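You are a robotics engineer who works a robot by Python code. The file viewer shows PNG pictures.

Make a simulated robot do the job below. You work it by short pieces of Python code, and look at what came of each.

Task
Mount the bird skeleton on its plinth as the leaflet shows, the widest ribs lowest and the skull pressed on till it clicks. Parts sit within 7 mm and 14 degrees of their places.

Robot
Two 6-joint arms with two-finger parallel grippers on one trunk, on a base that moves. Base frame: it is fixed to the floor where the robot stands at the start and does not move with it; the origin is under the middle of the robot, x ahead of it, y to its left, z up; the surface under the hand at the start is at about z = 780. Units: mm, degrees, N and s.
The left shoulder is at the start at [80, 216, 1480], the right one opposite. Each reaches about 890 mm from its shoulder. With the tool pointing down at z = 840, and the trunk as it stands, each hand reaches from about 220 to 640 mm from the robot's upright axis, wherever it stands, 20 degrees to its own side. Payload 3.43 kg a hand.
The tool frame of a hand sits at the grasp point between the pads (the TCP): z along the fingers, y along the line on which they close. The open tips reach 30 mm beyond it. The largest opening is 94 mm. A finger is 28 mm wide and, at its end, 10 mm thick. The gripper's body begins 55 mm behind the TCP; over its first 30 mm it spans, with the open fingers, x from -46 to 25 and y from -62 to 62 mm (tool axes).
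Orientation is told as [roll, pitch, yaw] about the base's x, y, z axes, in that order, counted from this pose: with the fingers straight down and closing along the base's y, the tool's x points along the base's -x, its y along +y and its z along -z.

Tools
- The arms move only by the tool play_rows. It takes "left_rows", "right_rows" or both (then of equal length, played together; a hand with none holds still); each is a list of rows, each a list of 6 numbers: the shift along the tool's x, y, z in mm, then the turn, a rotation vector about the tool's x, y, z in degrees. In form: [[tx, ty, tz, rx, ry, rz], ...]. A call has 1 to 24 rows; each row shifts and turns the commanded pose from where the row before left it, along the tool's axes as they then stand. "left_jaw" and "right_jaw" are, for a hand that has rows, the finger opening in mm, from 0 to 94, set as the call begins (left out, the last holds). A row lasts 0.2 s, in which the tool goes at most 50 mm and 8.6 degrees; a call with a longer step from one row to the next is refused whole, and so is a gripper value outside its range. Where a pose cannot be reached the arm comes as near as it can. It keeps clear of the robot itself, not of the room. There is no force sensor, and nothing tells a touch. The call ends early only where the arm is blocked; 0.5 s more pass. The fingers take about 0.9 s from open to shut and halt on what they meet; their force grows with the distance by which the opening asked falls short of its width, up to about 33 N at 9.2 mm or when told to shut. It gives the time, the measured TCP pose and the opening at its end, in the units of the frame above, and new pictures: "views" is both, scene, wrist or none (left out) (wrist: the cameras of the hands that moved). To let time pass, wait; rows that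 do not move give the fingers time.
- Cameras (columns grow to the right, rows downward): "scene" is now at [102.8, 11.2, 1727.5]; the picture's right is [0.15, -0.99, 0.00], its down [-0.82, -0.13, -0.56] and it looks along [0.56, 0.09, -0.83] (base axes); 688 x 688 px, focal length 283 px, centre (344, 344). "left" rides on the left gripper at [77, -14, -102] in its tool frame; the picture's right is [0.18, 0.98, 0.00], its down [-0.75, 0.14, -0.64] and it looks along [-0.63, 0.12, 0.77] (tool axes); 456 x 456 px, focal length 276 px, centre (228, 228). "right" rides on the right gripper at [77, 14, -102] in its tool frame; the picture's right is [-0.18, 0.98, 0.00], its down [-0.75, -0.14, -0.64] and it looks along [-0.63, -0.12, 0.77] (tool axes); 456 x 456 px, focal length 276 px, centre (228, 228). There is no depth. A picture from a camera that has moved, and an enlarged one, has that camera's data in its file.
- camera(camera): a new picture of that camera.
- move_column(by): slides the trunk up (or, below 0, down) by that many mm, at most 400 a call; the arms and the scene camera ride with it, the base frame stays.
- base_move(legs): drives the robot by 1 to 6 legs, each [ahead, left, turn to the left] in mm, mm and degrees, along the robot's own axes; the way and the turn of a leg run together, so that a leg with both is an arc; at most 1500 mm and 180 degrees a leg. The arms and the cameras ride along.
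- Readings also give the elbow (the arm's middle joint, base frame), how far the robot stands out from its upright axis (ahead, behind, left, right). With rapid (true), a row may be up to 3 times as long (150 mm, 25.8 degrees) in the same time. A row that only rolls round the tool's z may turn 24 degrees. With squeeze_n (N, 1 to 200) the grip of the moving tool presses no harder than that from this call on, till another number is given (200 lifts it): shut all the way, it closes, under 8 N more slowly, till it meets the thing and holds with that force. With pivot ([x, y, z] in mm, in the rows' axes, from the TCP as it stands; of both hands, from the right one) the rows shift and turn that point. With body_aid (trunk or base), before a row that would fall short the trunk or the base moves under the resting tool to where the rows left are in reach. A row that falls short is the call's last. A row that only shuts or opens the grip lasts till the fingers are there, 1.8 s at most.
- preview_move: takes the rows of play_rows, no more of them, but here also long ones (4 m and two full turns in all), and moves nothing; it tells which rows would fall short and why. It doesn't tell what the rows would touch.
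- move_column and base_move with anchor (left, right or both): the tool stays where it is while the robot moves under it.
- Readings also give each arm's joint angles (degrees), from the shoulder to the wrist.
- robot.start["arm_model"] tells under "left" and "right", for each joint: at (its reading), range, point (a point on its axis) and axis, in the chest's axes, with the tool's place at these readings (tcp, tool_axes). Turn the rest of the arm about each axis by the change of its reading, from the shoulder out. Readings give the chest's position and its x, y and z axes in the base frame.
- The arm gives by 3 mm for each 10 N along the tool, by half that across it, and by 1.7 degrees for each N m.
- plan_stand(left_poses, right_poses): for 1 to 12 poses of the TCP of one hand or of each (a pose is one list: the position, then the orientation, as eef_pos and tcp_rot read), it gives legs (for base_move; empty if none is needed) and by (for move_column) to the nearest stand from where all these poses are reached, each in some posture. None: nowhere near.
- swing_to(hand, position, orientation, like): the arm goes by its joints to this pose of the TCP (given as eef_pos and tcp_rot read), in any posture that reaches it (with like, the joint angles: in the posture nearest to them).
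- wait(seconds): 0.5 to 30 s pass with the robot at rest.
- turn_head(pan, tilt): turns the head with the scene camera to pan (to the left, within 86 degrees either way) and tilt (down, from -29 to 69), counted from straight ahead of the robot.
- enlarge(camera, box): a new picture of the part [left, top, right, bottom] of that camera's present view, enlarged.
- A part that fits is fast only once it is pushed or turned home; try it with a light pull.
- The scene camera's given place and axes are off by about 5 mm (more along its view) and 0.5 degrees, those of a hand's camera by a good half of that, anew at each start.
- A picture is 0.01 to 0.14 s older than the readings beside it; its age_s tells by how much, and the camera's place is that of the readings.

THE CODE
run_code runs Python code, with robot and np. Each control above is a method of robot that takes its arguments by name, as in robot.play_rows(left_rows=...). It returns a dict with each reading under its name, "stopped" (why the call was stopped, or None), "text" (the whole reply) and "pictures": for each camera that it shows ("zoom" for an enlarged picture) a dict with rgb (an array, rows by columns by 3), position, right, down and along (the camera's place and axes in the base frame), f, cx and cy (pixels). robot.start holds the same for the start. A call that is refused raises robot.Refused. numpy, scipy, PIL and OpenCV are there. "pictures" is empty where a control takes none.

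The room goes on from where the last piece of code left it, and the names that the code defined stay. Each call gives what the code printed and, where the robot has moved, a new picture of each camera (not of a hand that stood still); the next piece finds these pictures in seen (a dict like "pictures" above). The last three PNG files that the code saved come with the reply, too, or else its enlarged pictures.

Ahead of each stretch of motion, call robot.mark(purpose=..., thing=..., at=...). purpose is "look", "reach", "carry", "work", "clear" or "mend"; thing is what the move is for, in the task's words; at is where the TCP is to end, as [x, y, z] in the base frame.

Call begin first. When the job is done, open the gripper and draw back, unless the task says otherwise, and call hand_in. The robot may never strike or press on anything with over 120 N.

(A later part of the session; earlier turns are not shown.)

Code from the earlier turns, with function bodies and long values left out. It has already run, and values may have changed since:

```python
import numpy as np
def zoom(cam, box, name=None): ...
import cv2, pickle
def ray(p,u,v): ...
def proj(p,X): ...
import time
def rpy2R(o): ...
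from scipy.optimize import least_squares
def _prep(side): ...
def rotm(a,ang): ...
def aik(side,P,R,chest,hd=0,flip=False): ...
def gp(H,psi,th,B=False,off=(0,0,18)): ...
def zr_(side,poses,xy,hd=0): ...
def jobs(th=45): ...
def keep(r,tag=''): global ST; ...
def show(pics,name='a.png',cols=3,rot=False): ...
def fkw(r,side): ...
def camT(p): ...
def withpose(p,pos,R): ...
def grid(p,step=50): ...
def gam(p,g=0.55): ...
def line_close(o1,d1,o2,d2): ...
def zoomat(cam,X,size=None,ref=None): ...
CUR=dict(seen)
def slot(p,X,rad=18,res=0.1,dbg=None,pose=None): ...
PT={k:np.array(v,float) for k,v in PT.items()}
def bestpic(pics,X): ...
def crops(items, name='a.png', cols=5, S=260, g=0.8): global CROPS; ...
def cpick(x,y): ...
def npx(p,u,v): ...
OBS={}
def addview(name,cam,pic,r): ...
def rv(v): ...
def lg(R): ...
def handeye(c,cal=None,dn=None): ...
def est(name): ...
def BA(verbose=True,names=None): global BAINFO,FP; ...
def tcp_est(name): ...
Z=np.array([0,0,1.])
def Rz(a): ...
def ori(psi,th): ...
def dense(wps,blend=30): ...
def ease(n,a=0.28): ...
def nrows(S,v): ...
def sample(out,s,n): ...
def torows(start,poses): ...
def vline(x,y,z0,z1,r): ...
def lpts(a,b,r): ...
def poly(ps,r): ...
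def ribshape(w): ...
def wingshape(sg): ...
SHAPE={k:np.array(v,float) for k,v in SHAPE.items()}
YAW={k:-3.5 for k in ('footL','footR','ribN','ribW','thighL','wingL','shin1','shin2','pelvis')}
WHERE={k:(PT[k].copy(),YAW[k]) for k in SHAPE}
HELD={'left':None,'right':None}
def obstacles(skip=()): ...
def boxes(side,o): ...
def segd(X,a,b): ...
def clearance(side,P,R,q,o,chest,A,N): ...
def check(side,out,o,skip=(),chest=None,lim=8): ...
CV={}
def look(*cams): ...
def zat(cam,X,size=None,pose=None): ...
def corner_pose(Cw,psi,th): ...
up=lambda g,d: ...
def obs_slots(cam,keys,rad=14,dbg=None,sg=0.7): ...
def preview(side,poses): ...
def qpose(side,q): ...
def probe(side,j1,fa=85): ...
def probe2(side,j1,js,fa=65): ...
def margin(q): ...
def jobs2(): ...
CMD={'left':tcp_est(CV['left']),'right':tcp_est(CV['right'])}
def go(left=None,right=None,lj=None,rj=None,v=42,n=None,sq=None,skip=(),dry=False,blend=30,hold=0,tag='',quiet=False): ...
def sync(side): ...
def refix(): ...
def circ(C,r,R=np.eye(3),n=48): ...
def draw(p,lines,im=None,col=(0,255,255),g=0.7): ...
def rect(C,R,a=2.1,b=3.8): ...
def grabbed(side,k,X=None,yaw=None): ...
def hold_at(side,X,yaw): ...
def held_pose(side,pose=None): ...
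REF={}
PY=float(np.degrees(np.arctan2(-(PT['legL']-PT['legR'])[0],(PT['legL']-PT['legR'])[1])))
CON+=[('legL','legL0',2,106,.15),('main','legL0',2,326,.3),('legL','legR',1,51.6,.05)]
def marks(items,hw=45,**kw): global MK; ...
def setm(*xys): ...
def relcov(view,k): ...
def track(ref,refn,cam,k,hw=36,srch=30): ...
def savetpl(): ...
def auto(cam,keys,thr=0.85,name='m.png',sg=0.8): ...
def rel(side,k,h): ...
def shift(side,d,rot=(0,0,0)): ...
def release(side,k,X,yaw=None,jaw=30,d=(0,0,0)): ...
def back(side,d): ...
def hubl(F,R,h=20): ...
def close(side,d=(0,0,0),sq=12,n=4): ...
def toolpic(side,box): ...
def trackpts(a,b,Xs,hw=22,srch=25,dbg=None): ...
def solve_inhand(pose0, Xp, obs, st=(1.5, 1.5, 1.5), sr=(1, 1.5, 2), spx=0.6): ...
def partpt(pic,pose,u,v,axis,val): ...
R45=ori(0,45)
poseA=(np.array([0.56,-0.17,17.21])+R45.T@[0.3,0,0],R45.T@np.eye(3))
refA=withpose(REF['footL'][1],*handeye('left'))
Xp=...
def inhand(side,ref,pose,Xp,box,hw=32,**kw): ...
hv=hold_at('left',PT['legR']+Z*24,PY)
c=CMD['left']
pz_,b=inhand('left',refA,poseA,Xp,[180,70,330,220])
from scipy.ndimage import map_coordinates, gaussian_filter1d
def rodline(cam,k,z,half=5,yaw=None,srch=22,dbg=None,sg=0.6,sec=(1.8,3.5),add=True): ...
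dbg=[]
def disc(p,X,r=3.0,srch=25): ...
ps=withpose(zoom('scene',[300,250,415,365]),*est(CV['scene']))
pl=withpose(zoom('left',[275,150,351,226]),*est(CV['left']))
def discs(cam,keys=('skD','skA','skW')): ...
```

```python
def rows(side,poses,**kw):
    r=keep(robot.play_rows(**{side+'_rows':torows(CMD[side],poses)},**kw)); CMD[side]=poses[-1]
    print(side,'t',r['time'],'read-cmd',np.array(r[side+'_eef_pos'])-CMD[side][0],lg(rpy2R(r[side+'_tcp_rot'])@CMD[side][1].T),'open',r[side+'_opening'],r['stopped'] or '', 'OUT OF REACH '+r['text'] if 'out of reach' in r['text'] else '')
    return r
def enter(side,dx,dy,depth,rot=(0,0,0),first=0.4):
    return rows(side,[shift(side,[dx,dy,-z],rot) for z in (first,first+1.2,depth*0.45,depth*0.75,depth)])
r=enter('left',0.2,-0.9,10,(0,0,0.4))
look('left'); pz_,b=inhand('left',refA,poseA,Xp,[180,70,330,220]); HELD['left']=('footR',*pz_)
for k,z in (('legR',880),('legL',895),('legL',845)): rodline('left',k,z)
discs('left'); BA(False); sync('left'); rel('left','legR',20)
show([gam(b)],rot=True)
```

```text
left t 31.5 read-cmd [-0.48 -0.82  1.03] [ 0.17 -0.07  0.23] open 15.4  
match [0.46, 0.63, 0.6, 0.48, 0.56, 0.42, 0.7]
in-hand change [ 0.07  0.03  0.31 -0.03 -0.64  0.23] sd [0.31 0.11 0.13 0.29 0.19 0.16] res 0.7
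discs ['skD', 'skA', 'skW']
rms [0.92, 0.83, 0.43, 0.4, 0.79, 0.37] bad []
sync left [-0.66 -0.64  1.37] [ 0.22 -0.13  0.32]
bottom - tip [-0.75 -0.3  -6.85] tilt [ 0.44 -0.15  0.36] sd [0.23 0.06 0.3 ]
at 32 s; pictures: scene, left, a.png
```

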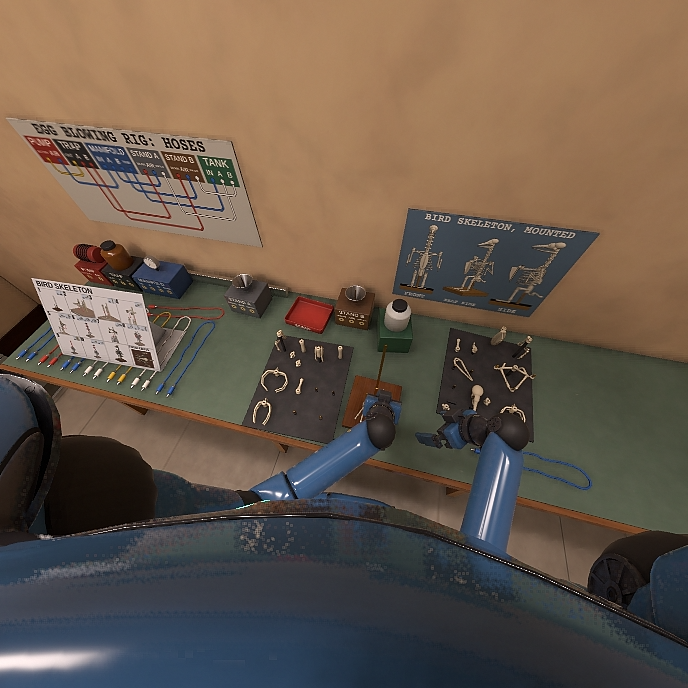

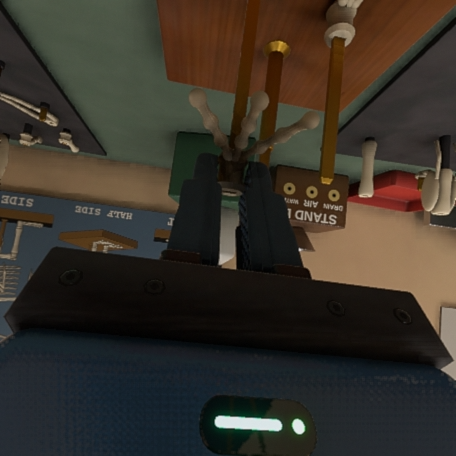

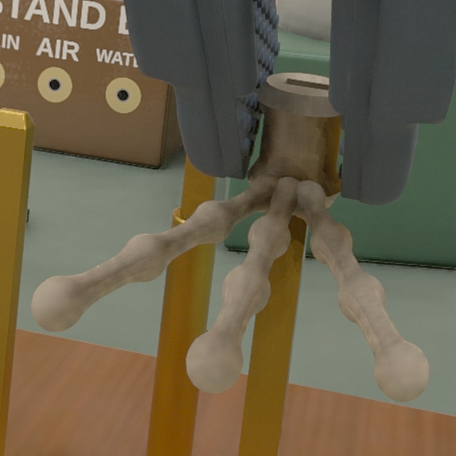

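```python
r=go(left=[shift('left',[-0.3,0.2,-98.8],[-0.3,0.1,-0.3])],v=17,skip=('legR',))
look('left')
b=zoom('left',[180,70,330,220]); d=zat('right',PT['legR0']+Z*10)
sync('left'); X,Rp=held_pose('left'); print(Rz(PY).T@(X-PT['legR0']))
show([gam(b),gam(d)],'a.png',3,rot=True)
```

```text
left joint margin 2.4 (array([-49.,  -3.,   0.,  94., -33., -59.,  51.]), 0.0) {'tipA': (1.5, 'bench', 0.96), 'tipB': (1.4, 'bench', 0.96), 'held': (6.5, 'footL', 0.96)}
left t 33.4 read-cmd [ 0.32 -0.74  1.04] [ 0.01 -0.14  0.1 ] open 15.4 chest z 1479.7
sync left [-0.28 -0.34  0.08] [ 0.05 -0.3   0.01]
[-1.35 -0.74 20.43]
at 33 s; pictures: scene, left, a.png
```

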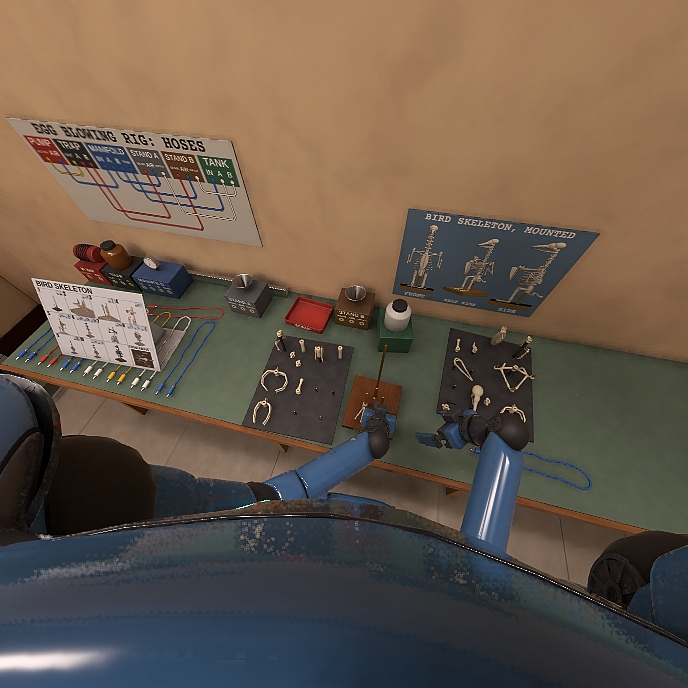

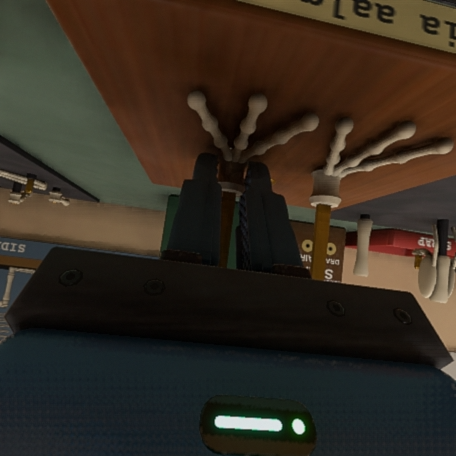

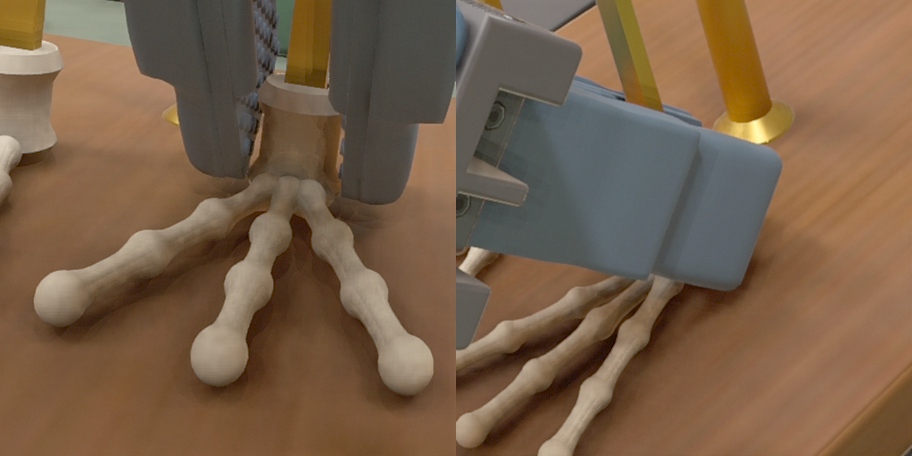

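```python
release('left','footR',PT['legR0']+Z*20,jaw=32)
YAW['shin1']=YAW['shin2']=-3.3
for k in ('shin1','shin2','pelvis','ribW','ribN','thighL','wingL','vA','vB'): WHERE[k]=(PT[k].copy(),YAW[k])
def gat(k,th,off,psi=None,d=(0,0,0)):
    R=ori(YAW[k] if psi is None else psi,th); return PT[k]+Rz(YAW[k])@np.array(d,float)-R@np.array(off,float),R
g=gat('shin2',25,(-2,0,12.5))
robot.mark(purpose='reach',thing='shin',at=g[0].round(1).tolist())
W=[(*back('left',68),30),(np.array([560.,262,925]),ori(-5,40),70),(g[0]+[-30,0,52],g[1],30),up(g,32)]
go(left=W,dry=True)
r=go(left=W,v=40)
look('left'); dbg=[]
obs_slots('left',['shin2','shin1','pelvis'],dbg=dbg); discs('left')
BA(False); sync('left'); print(PT['shin2'])
F=PT['shin2']; p=zat('left',F-Z*33,130); show([draw(p,[circ(F,7),circ(F-Z*3,8.4),circ(F-Z*66,7),circ(F-Z*58,8.6)])],rot=True)
```

```text
released 34.4 32.1
left joint margin -1.8 (array([-53.,  -7.,   0.,  87., -39., -53.,  62.]), 0.16) {'tipA': (1.6, 'bench', 0.0), 'tipB': (1.4, 'bench', 0.0)}
rows 13 {'left': (395, array([32.8, 37.6, 31.2,  0.4,  3.3,  0.6]))} every row is in reach
left joint margin -1.8 (array([-53.,  -7.,   0.,  87., -39., -53.,  62.]), 0.16) {'tipA': (1.6, 'bench', 0.0), 'tipB': (1.4, 'bench', 0.0)}
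left t 37.5 read-cmd [ 2.51 -2.81 -4.09] [-0.08  0.2  -0.04] open 32.1 chest z 1478.8
l19 pelvis [0.19 0.15] yaw -3.0 7.73x4.07
discs ['skD']
rms [0.9, 0.82, 0.43, 0.38, 0.79, 0.36] bad []
sync left [ 1.87 -2.21 -4.06] [-0.16  0.18 -0.06]
[774.4  294.55 861.97]
at 37 s; pictures: scene, left, a.png
```

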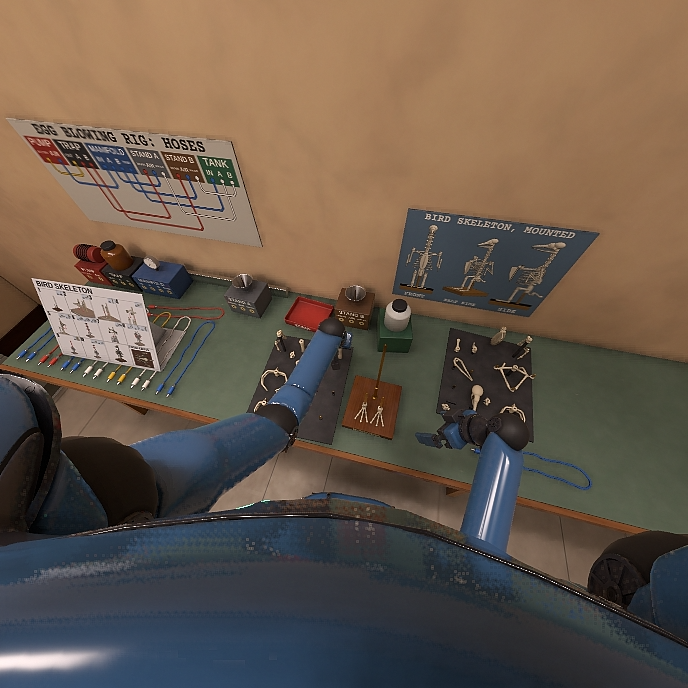

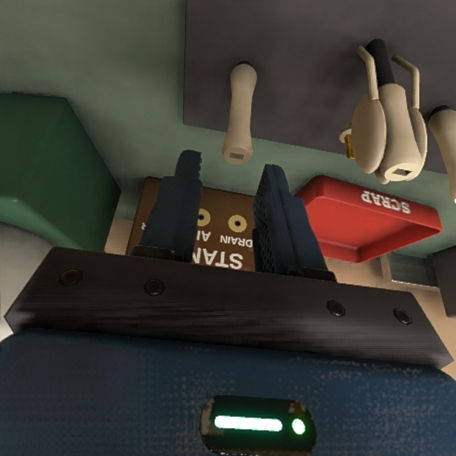

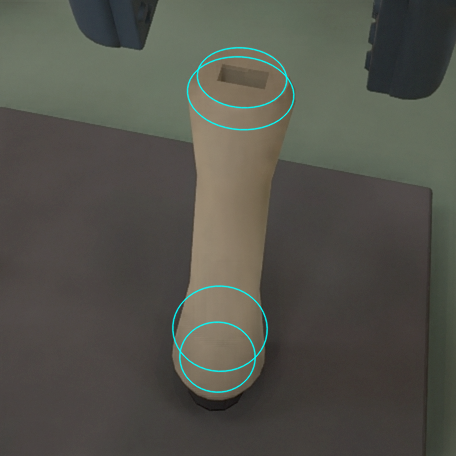

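```python
def grads(p):
    im=np.log(cv2.GaussianBlur(p['rgb'].astype(np.float32),(0,0),1.0)+15)
    return cv2.Sobel(im,cv2.CV_32F,1,0)/8,cv2.Sobel(im,cv2.CV_32F,0,1)/8
def edgepts(p,lines,step=2.0):
    U=[];N=[]
    for L in lines:
        u=proj(p,L)
        for a,b in zip(u[:-1],u[1:]):
            l=np.linalg.norm(b-a)
            if l<1e-6: continue
            n=max(1,int(l/step)); t=(np.arange(n)+.5)/n; U.append(a+np.outer(t,b-a)); N.append(np.tile([-(b-a)[1]/l,(b-a)[0]/l],(n,1)))
    return np.vstack(U),np.vstack(N)
def escore(G,U,N,sh,cap=0.05):
    Q=U[None]+sh[:,None]-0.5
    v=np.stack([map_coordinates(G[0][...,j],[Q[...,1],Q[...,0]],order=1)*N[:,0]+map_coordinates(G[1][...,j],[Q[...,1],Q[...,0]],order=1)*N[:,1] for j in range(3)],-1)
    return np.log1p(np.linalg.norm(v,axis=-1)/cap).mean(1)
def fitshift(p,lines,srch=24):
    G=grads(p); U,N=edgepts(p,lines); mg=lambda a:np.array(np.meshgrid(a,a)).reshape(2,-1).T
    sh=mg(np.arange(-srch,srch+.1,1.5)); b=sh[escore(G,U,N,sh).argmax()]
    sh=b+mg(np.arange(-1.6,1.61,.2)); sc=escore(G,U,N,sh); return sh[sc.argmax()],sc.max()
def hubobs(cam,keys,dbg=None,srch=24,sg=0.7,top=7.0):
    for k in keys:
        uv=proj(withpose(CUR[cam],*est(CV[cam])),PT[k]); N=688 if cam=='scene' else 456
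        if not(12<uv[0]<N-12 and 12<uv[1]<N-12): continue
        p=zat(cam,PT[k]); L=[rect(PT[k],Rz(YAW[k]))]*2+[circ(PT[k],top)]; s,sc=fitshift(p,L,srch); u=proj(p,PT[k])+s
        OBS[CV[cam],k]=np.r_[(u[0]-p['cx'])/p['f'],(u[1]-p['cy'])/p['f'],sg]
        if dbg is not None:
            q=dict(p); q['cx']+=s[0]; q['cy']+=s[1]; q['rgb']=draw(q,L[1:],g=0.8); dbg.append((f'{k} {sc:.2f}',q,u,p['f']*11/np.linalg.norm(PT[k]-p['position'])))
dbg=[]; hubobs('left',['shin2','pelvis'],dbg); BA(False); sync('left')
SAG=[]
g=gat('shin2',25,(-2,0,12.5))
r=go(left=[g],v=18,skip=('shin2','post_shin2'))
look('left'); hubobs('left',['shin2','pelvis'],dbg); discs('left'); BA(False); sync('left')
F=PT['shin2']; print(CMD['left'][1].T@(F-CMD['left'][0]),relcov(CV['left'],'shin2'),F)
crops(dbg,'b.png',S=200,g=1)
p=zat('left',F-Z*33,140); show([draw(p,[circ(F,7),circ(F-Z*3,8.4),circ(F-Z*66,7),circ(F-Z*63,8.4)])],rot=True)
```

```text
rms [0.9, 0.83, 0.43, 0.38, 0.79, 0.36] bad []
sync left [ 0.    0.11 -0.02] [ 0.   -0.   -0.02]
left joint margin 21.4  {}
left t 38.4 read-cmd [0.9  0.31 1.21] [-0.08  0.11 -0.04] open 32.1 chest z 1478.8
discs ['skD']
rms [0.9, 0.84, 0.43, 0.36, 0.79, 0.36] bad []
sync left [-0.22  0.6   1.02] [-0.17  0.09 -0.07]
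[-1.93 -0.65 13.58] [0.35 0.06 0.23] [774.5  294.36 862.01]
at 38 s; pictures: scene, left, b.png, a.png
```

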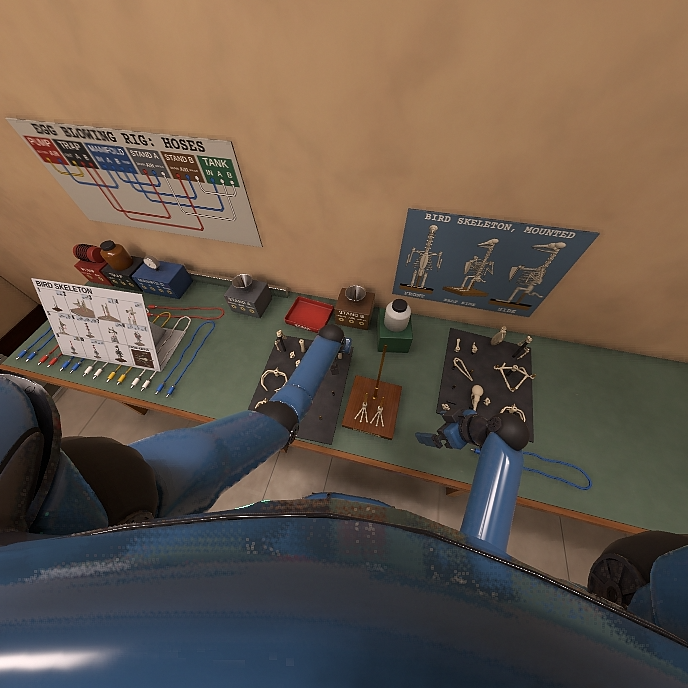

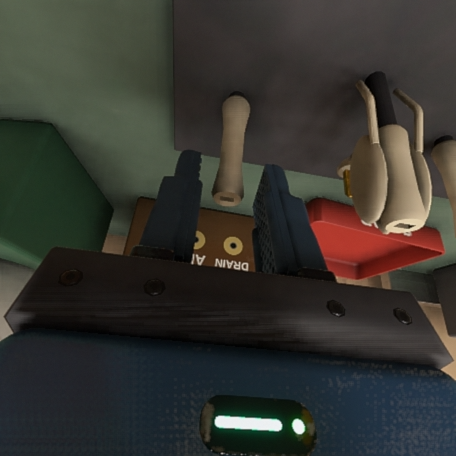

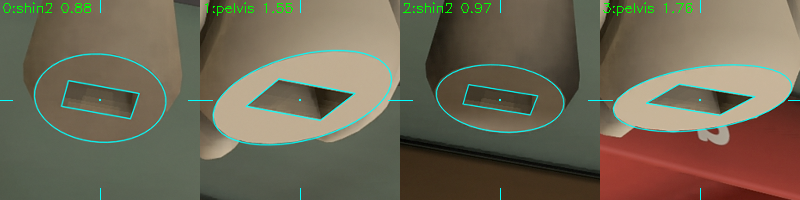

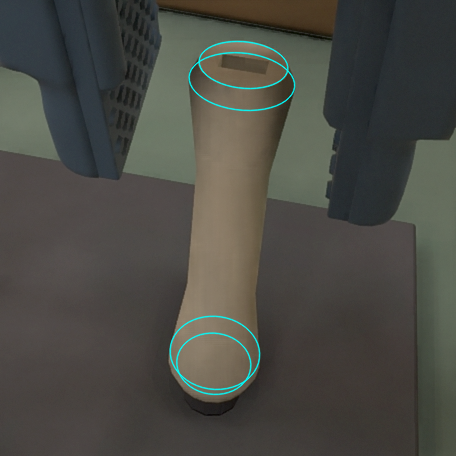

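```python
def finger_occl(side,o,Xs,pad=1.0):
    c=handeye(side)[0]; h=o/2; occ=np.zeros(len(Xs),bool); D=Xs-c
    bx=[([-14,h,3],[14,h+10,30]),([-14,-h-10,3],[14,-h,30]),([-16,h-3,-55],[16,h+16,4]),([-16,-h-16,-55],[16,-h+3,4]),([-28,-64,-105],[26,64,-55])]
    for lo,hi in bx:
        lo=np.array(lo)-pad; hi=np.array(hi)+pad; t0=(lo-c)/D; t1=(hi-c)/D; a=np.minimum(t0,t1).max(1); b=np.maximum(t0,t1).min(1); occ|=(a<b)&(a<1.0)
    return occ
def make_edges(side,pics,pose,shape,o,marg=2.5):
    out=[]
    for p in pics:
        g=cv2.GaussianBlur(p['rgb'],(0,0),1.1); L=np.log(g.astype(np.float32).mean(2)+15); gx,gy=cv2.Sobel(L,cv2.CV_32F,1,0)/8,cv2.Sobel(L,cv2.CV_32F,0,1)/8
        e=cv2.Canny((gx*2000).astype(np.int16),(gy*2000).astype(np.int16),30,60,L2gradient=True); vv,uu=np.nonzero(e); k=(uu>8)&(vv>8)&(uu<447)&(vv<447); uu,vv=uu[k][::2],vv[k][::2]
        N=np.c_[gx[vv,uu],gy[vv,uu]]; N/=np.linalg.norm(N,axis=1)[:,None]; U=np.c_[uu,vv].astype(float)
        M=np.hypot(gx,gy); a,b,c=[map_coordinates(M,(U+N*s)[:,::-1].T,order=1) for s in (-1,0,1)]; U+=N*np.clip(0.5*(a-c)/(a-2*b+c-1e-9),-.7,.7)[:,None]
        col=np.stack([map_coordinates(g[...,j].astype(np.float32),(U+N*4)[:,::-1].T,order=1) for j in range(3)],1)+1
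        bone=(col[:,1]/col[:,0]>0.72)&(col[:,1]/col[:,0]<0.97)&(col[:,2]/col[:,0]>0.5)&(col[:,2]/col[:,0]<0.88)
        U+=0.5; d=p['along']+np.outer((U[:,0]-p['cx'])/p['f'],p['right'])+np.outer((U[:,1]-p['cy'])/p['f'],p['down']); d/=np.linalg.norm(d,axis=1)[:,None]
        S=shape[:,:3]@pose[1].T+pose[0]-p['position']; t=d@S.T; dist=np.sqrt(np.maximum(0,(S**2).sum(1)[None]-t**2))-shape[:,3][None]; j=dist.argmin(1); i=np.arange(len(U))
        X=p['position']+d*t[i,j][:,None]; ok=bone&(dist[i,j]<marg)&~finger_occl(side,o,X)
        T=X+(np.outer(-N[:,1],p['right'])+np.outer(N[:,0],p['down']))*0.5
        out.append(((X[ok]-pose[0])@pose[1],(T[ok]-pose[0])@pose[1]))
    return out
def track_edges(side,pics,E,pose,o,st=(1.5,1.5,1.5),sr=(1.5,2,3),rng=(12,7,4,2.5,2.5),x0=None):
    p0,R0_=pose; x=np.zeros(6) if x0 is None else np.array(x0,float); Gs=[grads(p) for p in pics]
    P=lambda x:(p0+R0_@x[:3],R0_@rv(x[3:]))
    for rg in rng:
        pp,RR=P(x); data=[]
        for p,G,(Xp,Tp) in zip(pics,Gs,E):
            X=Xp@RR.T+pp; u=proj(p,X); t=proj(p,Tp@RR.T+pp)-u; t/=np.linalg.norm(t,axis=1)[:,None]; N=np.c_[t[:,1],-t[:,0]]
            ok=~finger_occl(side,o,X)&(u.min(1)>4)&(u.max(1)<452); ss=np.arange(-rg,rg+.01,.25); Q=u[:,None]+ss[None,:,None]*N[:,None]-0.5
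            gx=np.stack([map_coordinates(G[0][...,j],[Q[...,1],Q[...,0]],order=1) for j in range(3)],-1); gy=np.stack([map_coordinates(G[1][...,j],[Q[...,1],Q[...,0]],order=1) for j in range(3)],-1)
            gn=np.linalg.norm(gx*N[:,None,0:1]+gy*N[:,None,1:2],axis=-1)-np.linalg.norm(gx*t[:,None,0:1]+gy*t[:,None,1:2],axis=-1)
            j=(np.log1p(np.maximum(gn,0)/0.02)*(1-0.3*(ss/rg)**2)).argmax(1); ok&=(gn[np.arange(len(j)),j]>0.018)&(j>0)&(j<len(ss)-1)
            data.append((p,Xp[ok],(u+ss[j][:,None]*N)[ok],N[ok]))
        npt=sum(len(d[1]) for d in data); w=np.sqrt(40/max(npt,40))
        def f(x):
            pp,RR=P(x); r=np.concatenate([((proj(p,Xp@RR.T+pp)-u)*N).sum(1) for p,Xp,u,N in data if len(Xp)]); c=max(0.7,rg/5)
            return np.r_[np.sign(r)*c*np.sqrt(np.log1p((r/c)**2))/0.5*w,x[:3]/st,x[3:]/sr]
        s=least_squares(f,x); x=s.x
    sd=np.sqrt(np.diag(np.linalg.inv(s.jac.T@s.jac))); pp,RR=P(x); ims=[]
    for p,(Xp,_),d in zip(pics,E,data):
        im=gam(p,.65)
        for u in proj(p,d[1]@RR.T+pp).reshape(-1,2): im[int(np.clip(u[1],0,455)),int(np.clip(u[0],0,455))]=(0,255,255)
        ims.append(im)
    print('in-hand change',x.round(2),'sd',sd.round(2),'n',npt,'of',sum(len(e[0]) for e in E))
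    return (pp,RR),ims,x
IH={}
def record(side,k,boxes,X=None,Rw=None):
    P,R=CMD[side]; X=PT[k] if X is None else X; Rw=Rz(YAW[k]) if Rw is None else Rw; pose=(R.T@(X-P),R.T@Rw)
    pics=[toolpic(side,b) for b in boxes]; IH[side]=dict(k=k,pose=pose,boxes=boxes,pics=pics,E=make_edges(side,pics,pose,SHAPE[k],ST[side+'_opening']),x=np.r_[pose[1].T@[0,-pose[0][1],0],0,0,0])
def update(side,**kw):
    I=IH[side]; pics=[toolpic(side,b) for b in I['boxes']]
    pose,ims,I['x']=track_edges(side,pics,I['E'],I['pose'],ST[side+'_opening'],x0=I['x'],**kw); HELD[side]=(I['k'],*pose); WHERE.pop(I['k'],None); return ims
for k in ('shin1','shin2'): SHAPE[k]=np.array(vline(0,0,-64,-3,8.2))
record('left','shin2',[[195,85,271,161],[192,145,268,221]])
close('left',(0,-0.6,0))
ims=update('left'); show(ims,rot=True)
```

```text
closed 41.1 15.2
in-hand change [-0.15  0.41  0.24 -0.22 -0.18  0.52] sd [0.35 0.06 0.21 0.06 0.17 0.51] n 798 of 1444
at 41 s; pictures: scene, left, a.png
```

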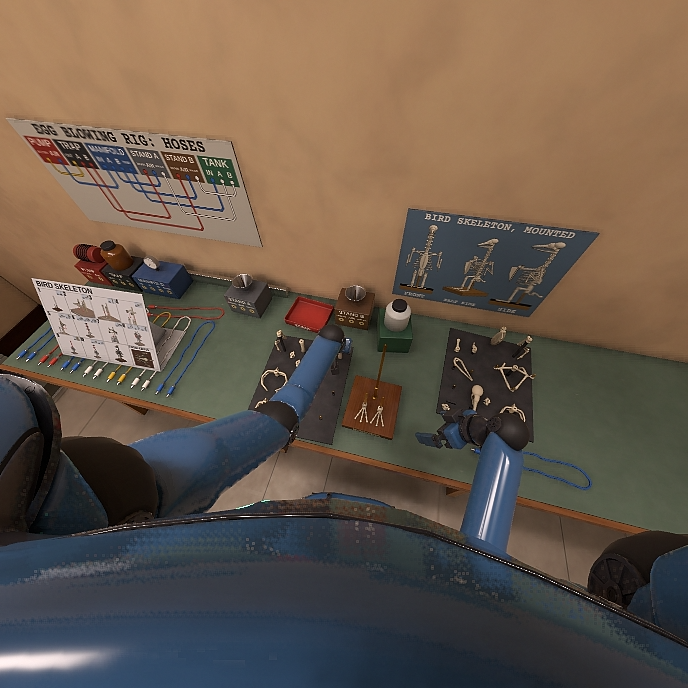

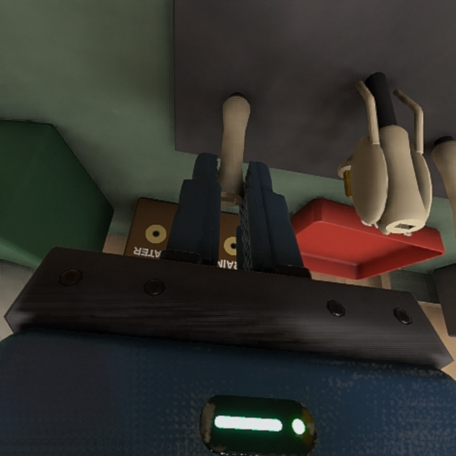

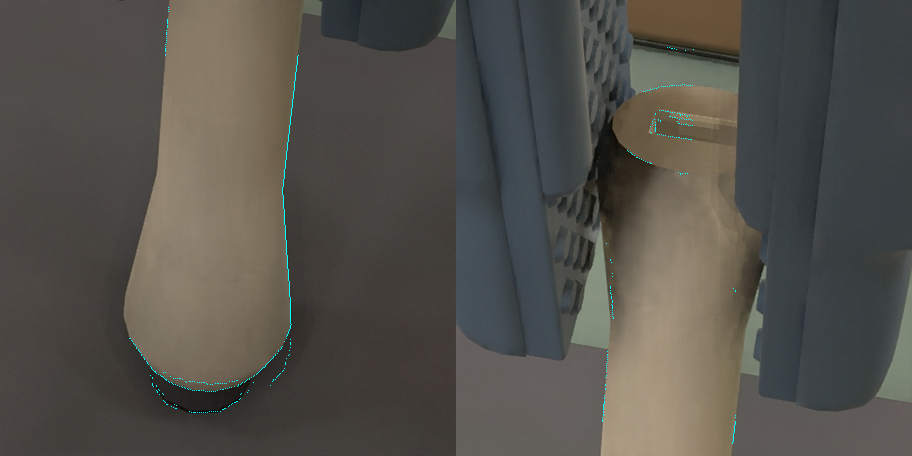

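```python
import inspect
_me=make_edges
def make_edges(side,pics,pose,shape,o,marg=2.0):
    E=_me(side,pics,pose,shape,o,marg); out=[]
    for p,(Xp,Tp) in zip(pics,E):
        if len(Xp)==0: out.append((Xp,Tp)); continue
        u=proj(p,Xp@pose[1].T+pose[0]); t=proj(p,Tp@pose[1].T+pose[0])-u; t/=np.linalg.norm(t,axis=1)[:,None]; N=np.c_[t[:,1],-t[:,0]]
        g=cv2.GaussianBlur(p['rgb'],(0,0),1.0).astype(np.float32); col=np.stack([map_coordinates(g[...,j],(u-.5+N*3)[:,::-1].T,order=1) for j in range(3)],1)+1
        ok=(col[:,0]>48)&(col[:,2]/col[:,0]<0.83); out.append((Xp[ok],Tp[ok]))
    return out
I=IH['left']; I['E']=make_edges('left',I['pics'],I['pose'],SHAPE['shin2'],32.1)
hv=hold_at('left',PT['legR']+Z*(68+3),PY)
robot.mark(purpose='carry',thing='shin',at=hold_at('left',PT['legR0']+Z*88,PY)[0].round(1).tolist())
c=CMD['left']
W=[(*up(c,55),25),(*hold_at('left',[590,275,1000],-5),70),(*up(hv,14),12),hv]
r=go(left=W,v=34,skip=('post_shin2',))
look('left'); ims=update('left'); show(ims,'b.png',rot=True)
marks([('left','legL'),('left','legR'),('left','collar')],hw=70)
```

```text
left joint margin 9.2  {'held': (-1.2, 'legR', 0.99)}
left t 44.4 read-cmd [ 0.   -0.48  0.3 ] [0.06 0.13 0.05] open 15.2 chest z 1478.8
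in-hand change [ 0.59  0.56 -0.16 -0.32  0.06  0.46] sd [0.36 0.06 0.21 0.06 0.18 0.61] n 684 of 1092
at 44 s; pictures: scene, left, b.png, a.png
```

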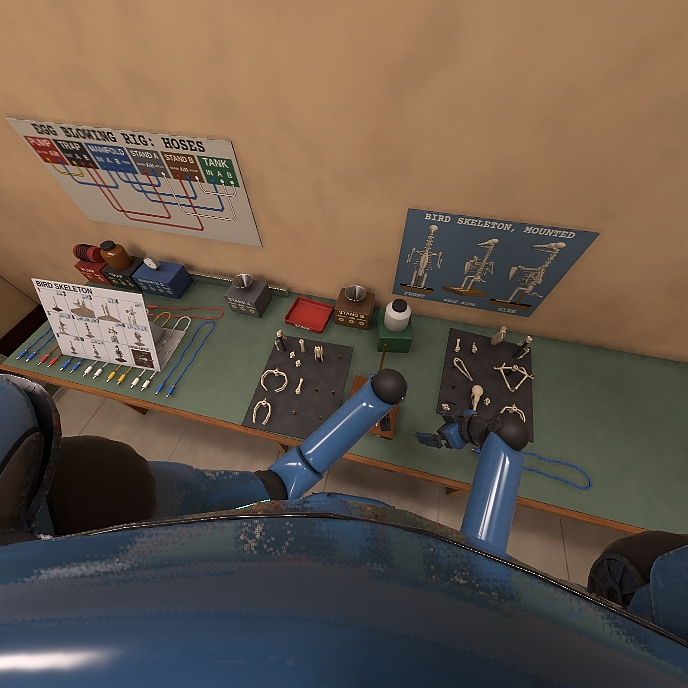

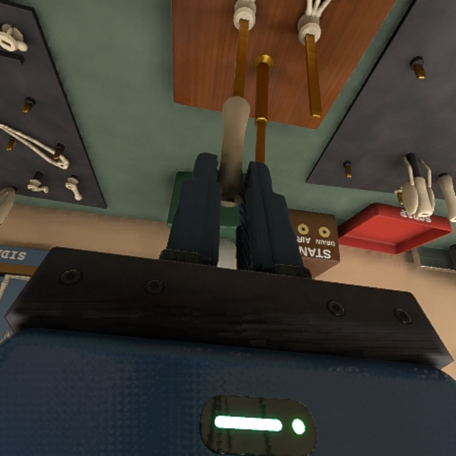

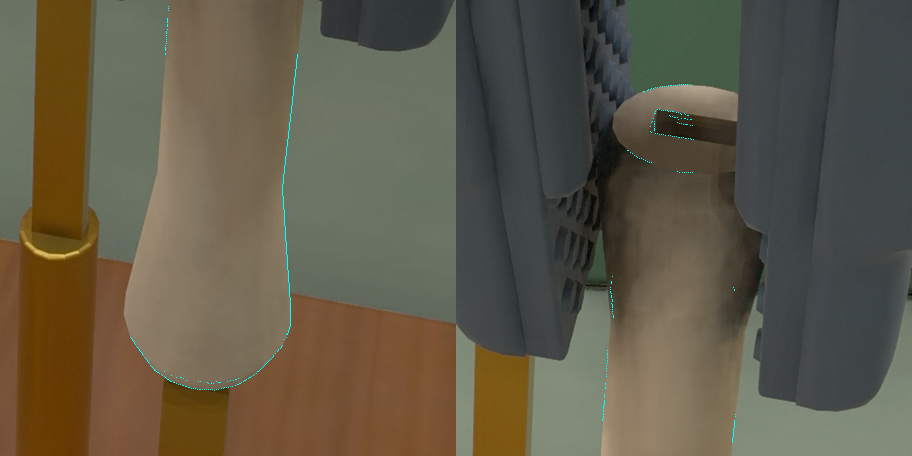

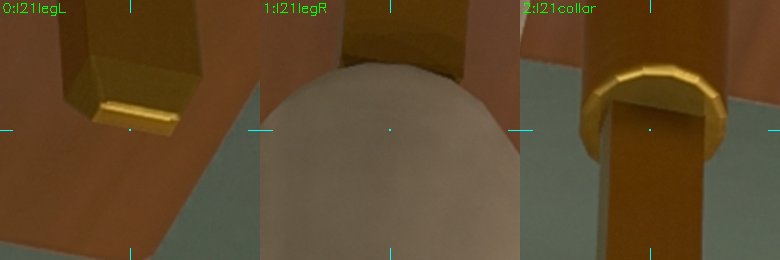

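```python
def tiplines(X,yaw=None):
    R=Rz(PY if yaw is None else yaw); a=rect(X,R,.55,2.25); b=rect(X-Z*3,R,1.7,3.4)
    return [a]+[np.array([a[i],b[i],b[i]-Z*4]) for i in range(4)]
def tipobs(cam,keys,dbg=None,srch=24,sg=0.7):
    for k in keys:
        p=zat(cam,PT[k]); L=tiplines(PT[k]) if k!='collar' else [circ(PT[k],6.0)]
        if k!='collar':
            d=PT[k]-p['position']; far=np.argmax([(l[1]-PT[k])[:2]@d[:2] for l in L[1:]]); L=[L[0],L[0]]+[l for i,l in enumerate(L[1:]) if i!=far]
        s,sc=fitshift(p,L,srch); u=proj(p,PT[k])+s
        OBS[CV[cam],k]=np.r_[(u[0]-p['cx'])/p['f'],(u[1]-p['cy'])/p['f'],sg]
        if dbg is not None:
            q=dict(p); q['cx']+=s[0]; q['cy']+=s[1]; q['rgb']=draw(q,L,g=0.7); dbg.append((f'{k} {sc:.2f}',q,u,p['f']*8/np.linalg.norm(PT[k]-p['position'])))
dbg=[]; look('right'); tipobs('left',['legL','collar'],dbg); tipobs('right',['legL','legR','collar'],dbg); discs('left',['skD','skA'])
for k,z in (('legR',885),('legR',845),('legL',845)): rodline('left',k,z)
for k,z in (('legR',845),('legL',845),('main',900)): rodline('right',k,z)
BA(False); sync('left'); update('left',st=(.25,.8,.25),sr=(1,1,1)); rel('left','legR',68)
crops(dbg,'a.png',S=200,g=1)
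X,Rp=held_pose('left'); d=zat('right',PT['legR']+Z*12); B=X-Rp[:,2]*68
show([draw(d,[circ(B,7,Rp),circ(B+Rp[:,2]*3,8.4,Rp)]),gam(d)],'b.png',rot=True)
```

```text
discs ['skD', 'skA']
rms [0.89, 0.85, 0.51, 0.45, 0.77, 0.36] bad [(('l21', 'collar'), [-4.7, -1.4])]
sync left [-0.48 -0.66  1.29] [0.17 0.06 0.06]
in-hand change [ 0.15  0.49  0.13 -0.25 -0.02  0.21] sd [0.19 0.04 0.11 0.05 0.1  0.53] n 679 of 1092
bottom - tip [-0.28 -0.42  4.12] tilt [ 0.17  0.22 -0.25] sd [0.19 0.06 0.21]
at 44 s; pictures: a.png, b.png
```

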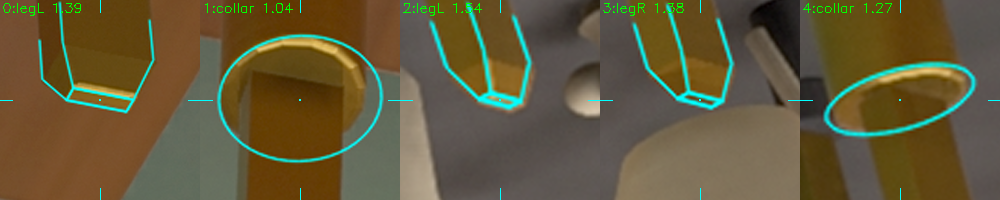

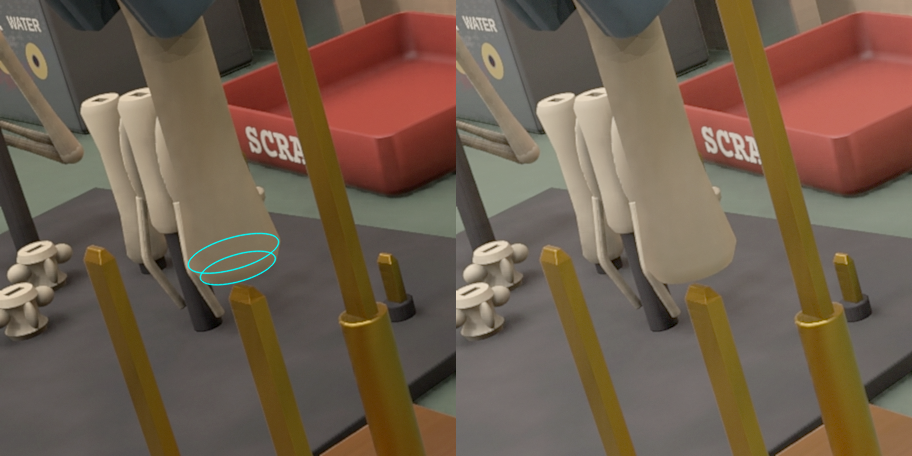

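```python
src=inspect.getsource if False else None
def tipobs(cam,keys,dbg=None,srch=24,sg=0.7):
    for k in keys:
        p=zat(cam,PT[k]); L=tiplines(PT[k]) if k!='collar' else [circ(PT[k],5.45)]
        if k!='collar':
            d=PT[k]-p['position']; far=np.argmax([(l[1]-PT[k])[:2]@d[:2] for l in L[1:]]); L=[L[0],L[0]]+[l for i,l in enumerate(L[1:]) if i!=far]
        s,sc=fitshift(p,L,srch); u=proj(p,PT[k])+s
        OBS[CV[cam],k]=np.r_[(u[0]-p['cx'])/p['f'],(u[1]-p['cy'])/p['f'],sg if k!='collar' else 1.5]
        if dbg is not None:
            q=dict(p); q['cx']+=s[0]; q['cy']+=s[1]; q['rgb']=draw(q,L,g=0.7); dbg.append((f'{k} {sc:.2f}',q,u,p['f']*8/np.linalg.norm(PT[k]-p['position'])))
OBS.pop((CV['left'],'collar')); OBS.pop((CV['right'],'collar'))
def enter(side,dx,dy,gap,depth,rot=(0,0,0)):
    zs=[max(0.3,gap*0.45),max(1.2,gap),gap+depth*0.35,gap+depth*0.7,gap+depth]
    return rows(side,[shift(side,[dx,dy,-z],rot) for z in zs])
r=enter('left',0.3,0.4,4.1,9,(-0.1,-0.1,0.2))
look('left'); tipobs('left',['legL']); discs('left',['skD','skA'])
for k,z in (('legR',870),('legR',845),('legL',845)): rodline('left',k,z)
t0=time.time(); BA(False); print(time.time()-t0); sync('left'); update('left',st=(.5,.8,.5),sr=(1,1,1)); rel('left','legR',68)
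show([gam(zat('right',PT['legR']))],'b.png',rot=True)
```

```text
left t 45.7 read-cmd [ 0.16  1.02 -0.08] [ 0.    0.16 -0.21] open 15.2  
discs ['skD', 'skA']
rms [0.88, 0.84, 0.43, 0.41, 0.76, 0.32] bad []
0.8336458206176758
sync left [ 0.06  0.46 -0.16] [-0.02  0.11 -0.23]
in-hand change [ 0.31  0.5  -0.02 -0.27 -0.01  0.18] sd [0.28 0.05 0.17 0.05 0.14 0.53] n 694 of 1092
bottom - tip [ 0.05  0.2  -9.26] tilt [ 0.01  0.27 -0.31] sd [0.2  0.06 0.2 ]
at 46 s; pictures: scene, left, b.png
```

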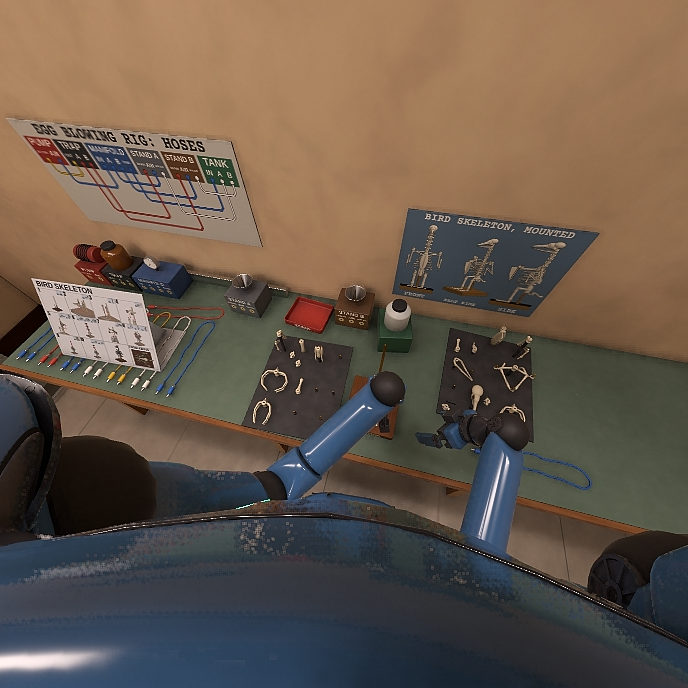

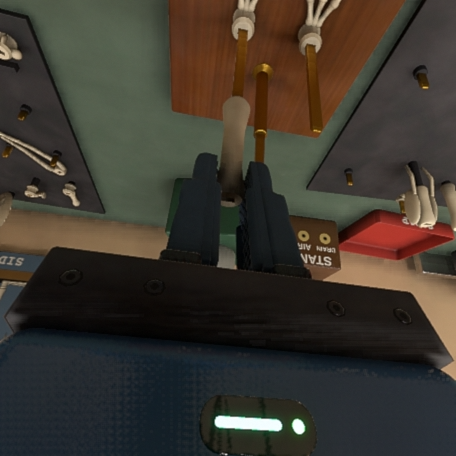

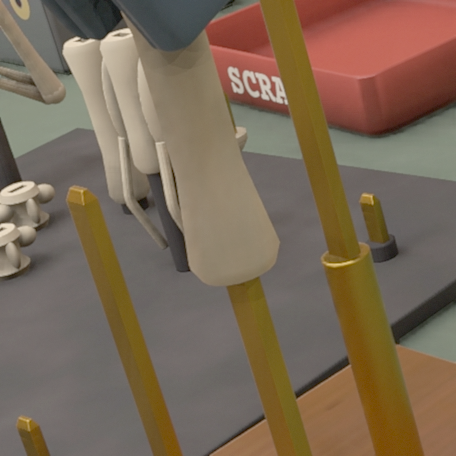

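```python
def seated(side,ztop,tol=2.5,**kw):
    look(side); BA(False); sync(side); ims=update(side,st=(1.5,1,1.5),**kw); X,Rp=held_pose(side); print('top above seat',round(X[2]-ztop,2),'xy',X[:2],'tilt',lg(Rp@Rz(PY).T))
    return abs(X[2]-ztop)<tol,ims
Z0=PT['legL0'][2]
r=go(left=[shift('left',[0,-0.2,-76.5],[0,-0.2,0.2])],v=16,skip=('legR','footR'))
ok,ims=seated('left',Z0+88)
assert ok
release('left','shin2',PT['legR0']+Z*88,jaw=32)
g=gat('shin1',25,(-2,0,12.5))
robot.mark(purpose='reach',thing='shin',at=g[0].round(1).tolist())
c=CMD['left']
W=[(c[0]+[-18,2,52],c[1],22),(np.array([575.,270,960]),ori(-5,25),70),(g[0]+[-25,-25,55],g[1],30),up(g,35)]
r=go(left=W,v=42)
look('left'); dbg=[]; hubobs('left',['shin1','pelvis','wingL'][:2],dbg); BA(False); sync('left')
r=go(left=[g:=gat('shin1',25,(-2,0,12.5))],v=18,skip=('shin1','post_shin1'))
look('left'); hubobs('left',['shin1','pelvis'],dbg); BA(False); sync('left')
F=PT['shin1']; print(CMD['left'][1].T@(F-CMD['left'][0]),relcov(CV['left'],'shin1'),F)
crops(dbg,'b.png',S=200,g=1); show([gam(zat('right',PT['legR']-Z*45,120))],rot=True)
```

```text
left joint margin 9.1  {}
left t 47.5 read-cmd [ 0.97 -0.12  0.91] [0.15 0.33 0.36] open 15.3 chest z 1478.8
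rms [0.88, 0.83, 0.43, 0.41, 0.76, 0.32] bad []
sync left [1.18 0.04 0.96] [0.09 0.21 0.35]
in-hand change [ 0.4   0.62 -0.23 -0.64  0.69  0.26] sd [0.38 0.07 0.23 0.07 0.19 0.68] n 665 of 1092
top above seat 0.91 xy [585.16 130.19] tilt [-0.2   1.02  0.33]
released 48.5 32.4
left joint margin 8.1  {'tipB': (7.5, 'shin2', 0.0)}
left t 51.8 read-cmd [ 0.47 -0.91  0.36] [-0.18  0.01  0.12] open 32.4 chest z 1478.8
rms [0.87, 0.84, 0.44, 0.4, 0.76, 0.33] bad []
sync left [-0.16 -0.49 -0.4 ] [-0.19 -0.13  0.03]
left joint margin 21.2  {}
left t 52.7 read-cmd [ 0.21 -1.07 -0.14] [-0.18  0.01  0.12] open 32.4 chest z 1478.8
rms [0.88, 0.84, 0.44, 0.4, 0.75, 0.33] bad []
sync left [-0.04 -0.42 -0.02] [-0.15 -0.11  0.05]
[-2.02  0.31 12.44] [0.36 0.06 0.23] [782.77 439.03 862.21]
at 53 s; pictures: scene, left, b.png, a.png
```

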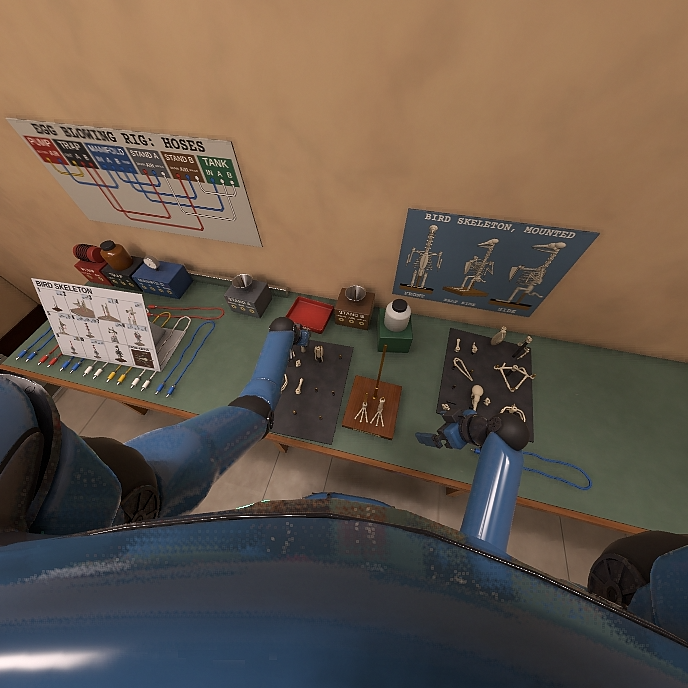

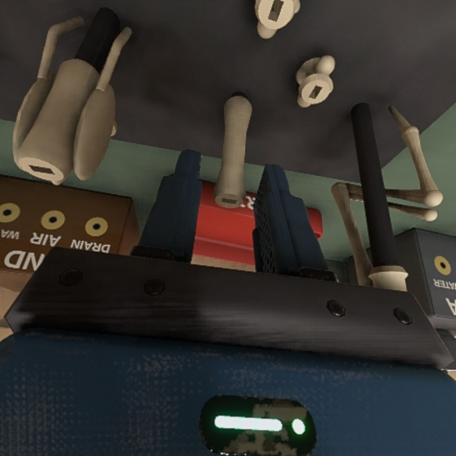

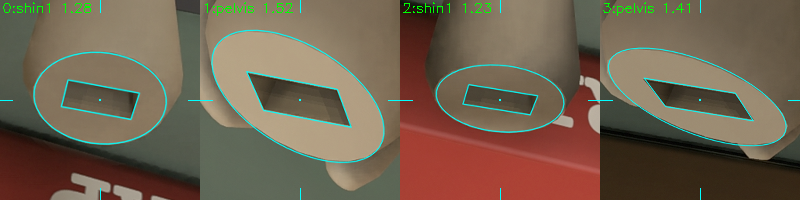

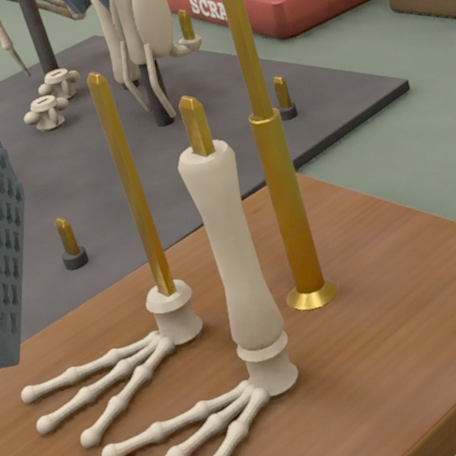

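```python
hubobs('left',['vA','vB']); discs('left')
KEEP={'vA_l':(CV['left'],zat('left',PT['vA'])),'vB_l':(CV['left'],zat('left',PT['vB']-Z*9)),'pelvis_l':(CV['left'],zat('left',PT['pelvis']-Z*35,190))}
BA(False); sync('left')
record('left','shin1',[[195,85,271,161],[192,145,268,221]])
close('left',(0,0.3,0))
ims=update('left',st=(.3,.8,.3),sr=(1,1,1))
hv=hold_at('left',PT['legL']+Z*(68+3),PY)
robot.mark(purpose='carry',thing='shin',at=hold_at('left',PT['legL0']+Z*88,PY)[0].round(1).tolist())
c=CMD['left']
W=[(*up(c,90),35),(*hold_at('left',[610,285,1002],-5),70),(*up(hv,14),12),hv]
r=go(left=W,v=34,skip=('post_shin1',))
look('left','right'); ims=update('left',st=(.3,.8,.3),sr=(1,1,1))
dbg=[]; tipobs('left',['legR'],dbg); tipobs('right',['legL','legR'],dbg); discs('left')
for k,z in (('legL',885),('legL',845),('main',900)): print(rodline('left',k,z,dbg=dbg))
for k,z in (('legL',845),('main',900)): rodline('right',k,z)
BA(False); sync('left'); rel('left','legL',68)
crops(dbg,'a.png',S=160,g=1,cols=8)
X,Rp=held_pose('left'); d=zat('right',PT['legL']+Z*12); B=X-Rp[:,2]*68
show([draw(d,[circ(B,7,Rp),circ(B+Rp[:,2]*3,8.4,Rp)]),ims[0],gam(KEEP['vB_l'][1])],'b.png',rot=True)
```

```text
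discs ['skD', 'skA']
rms [0.88, 0.85, 0.43, 0.4, 0.75, 0.33] bad []
sync left [-0.05  0.02  0.02] [-0.    0.01 -0.02]
closed 55.2 15.3
in-hand change [-0.12 -0.48  0.23 -0.17  0.04 -0.04] sd [0.19 0.04 0.11 0.04 0.1  0.54] n 846 of 1411
left joint margin 15.9  {'held': (-1.3, 'legL', 0.99)}
left t 59.1 read-cmd [ 0.68 -1.39 -2.29] [ 0.42 -0.1  -0.24] open 15.3 chest z 1478.8
in-hand change [ 0.08 -0.44  0.08 -0.21 -0.48  0.14] sd [0.2  0.04 0.12 0.04 0.1  0.54] n 714 of 1411
discs ['skD']
(np.float64(-13.625), np.float64(-1.25), np.float64(65.54350111684337))
(np.float64(-11.125), np.float64(0.25), np.float64(59.93793116067058))
(np.float64(-9.75), np.float64(0.0), np.float64(56.651627837524344))
rms [0.89, 0.84, 0.44, 0.44, 0.74, 0.31] bad []
sync left [ 0.47 -0.71 -1.98] [ 0.48 -0.19 -0.25]
bottom - tip [1.58 0.01 0.88] tilt [ 0.38 -0.7  -0.07] sd [0.2  0.06 0.22]
at 59 s; pictures: scene, left, a.png, b.png
```

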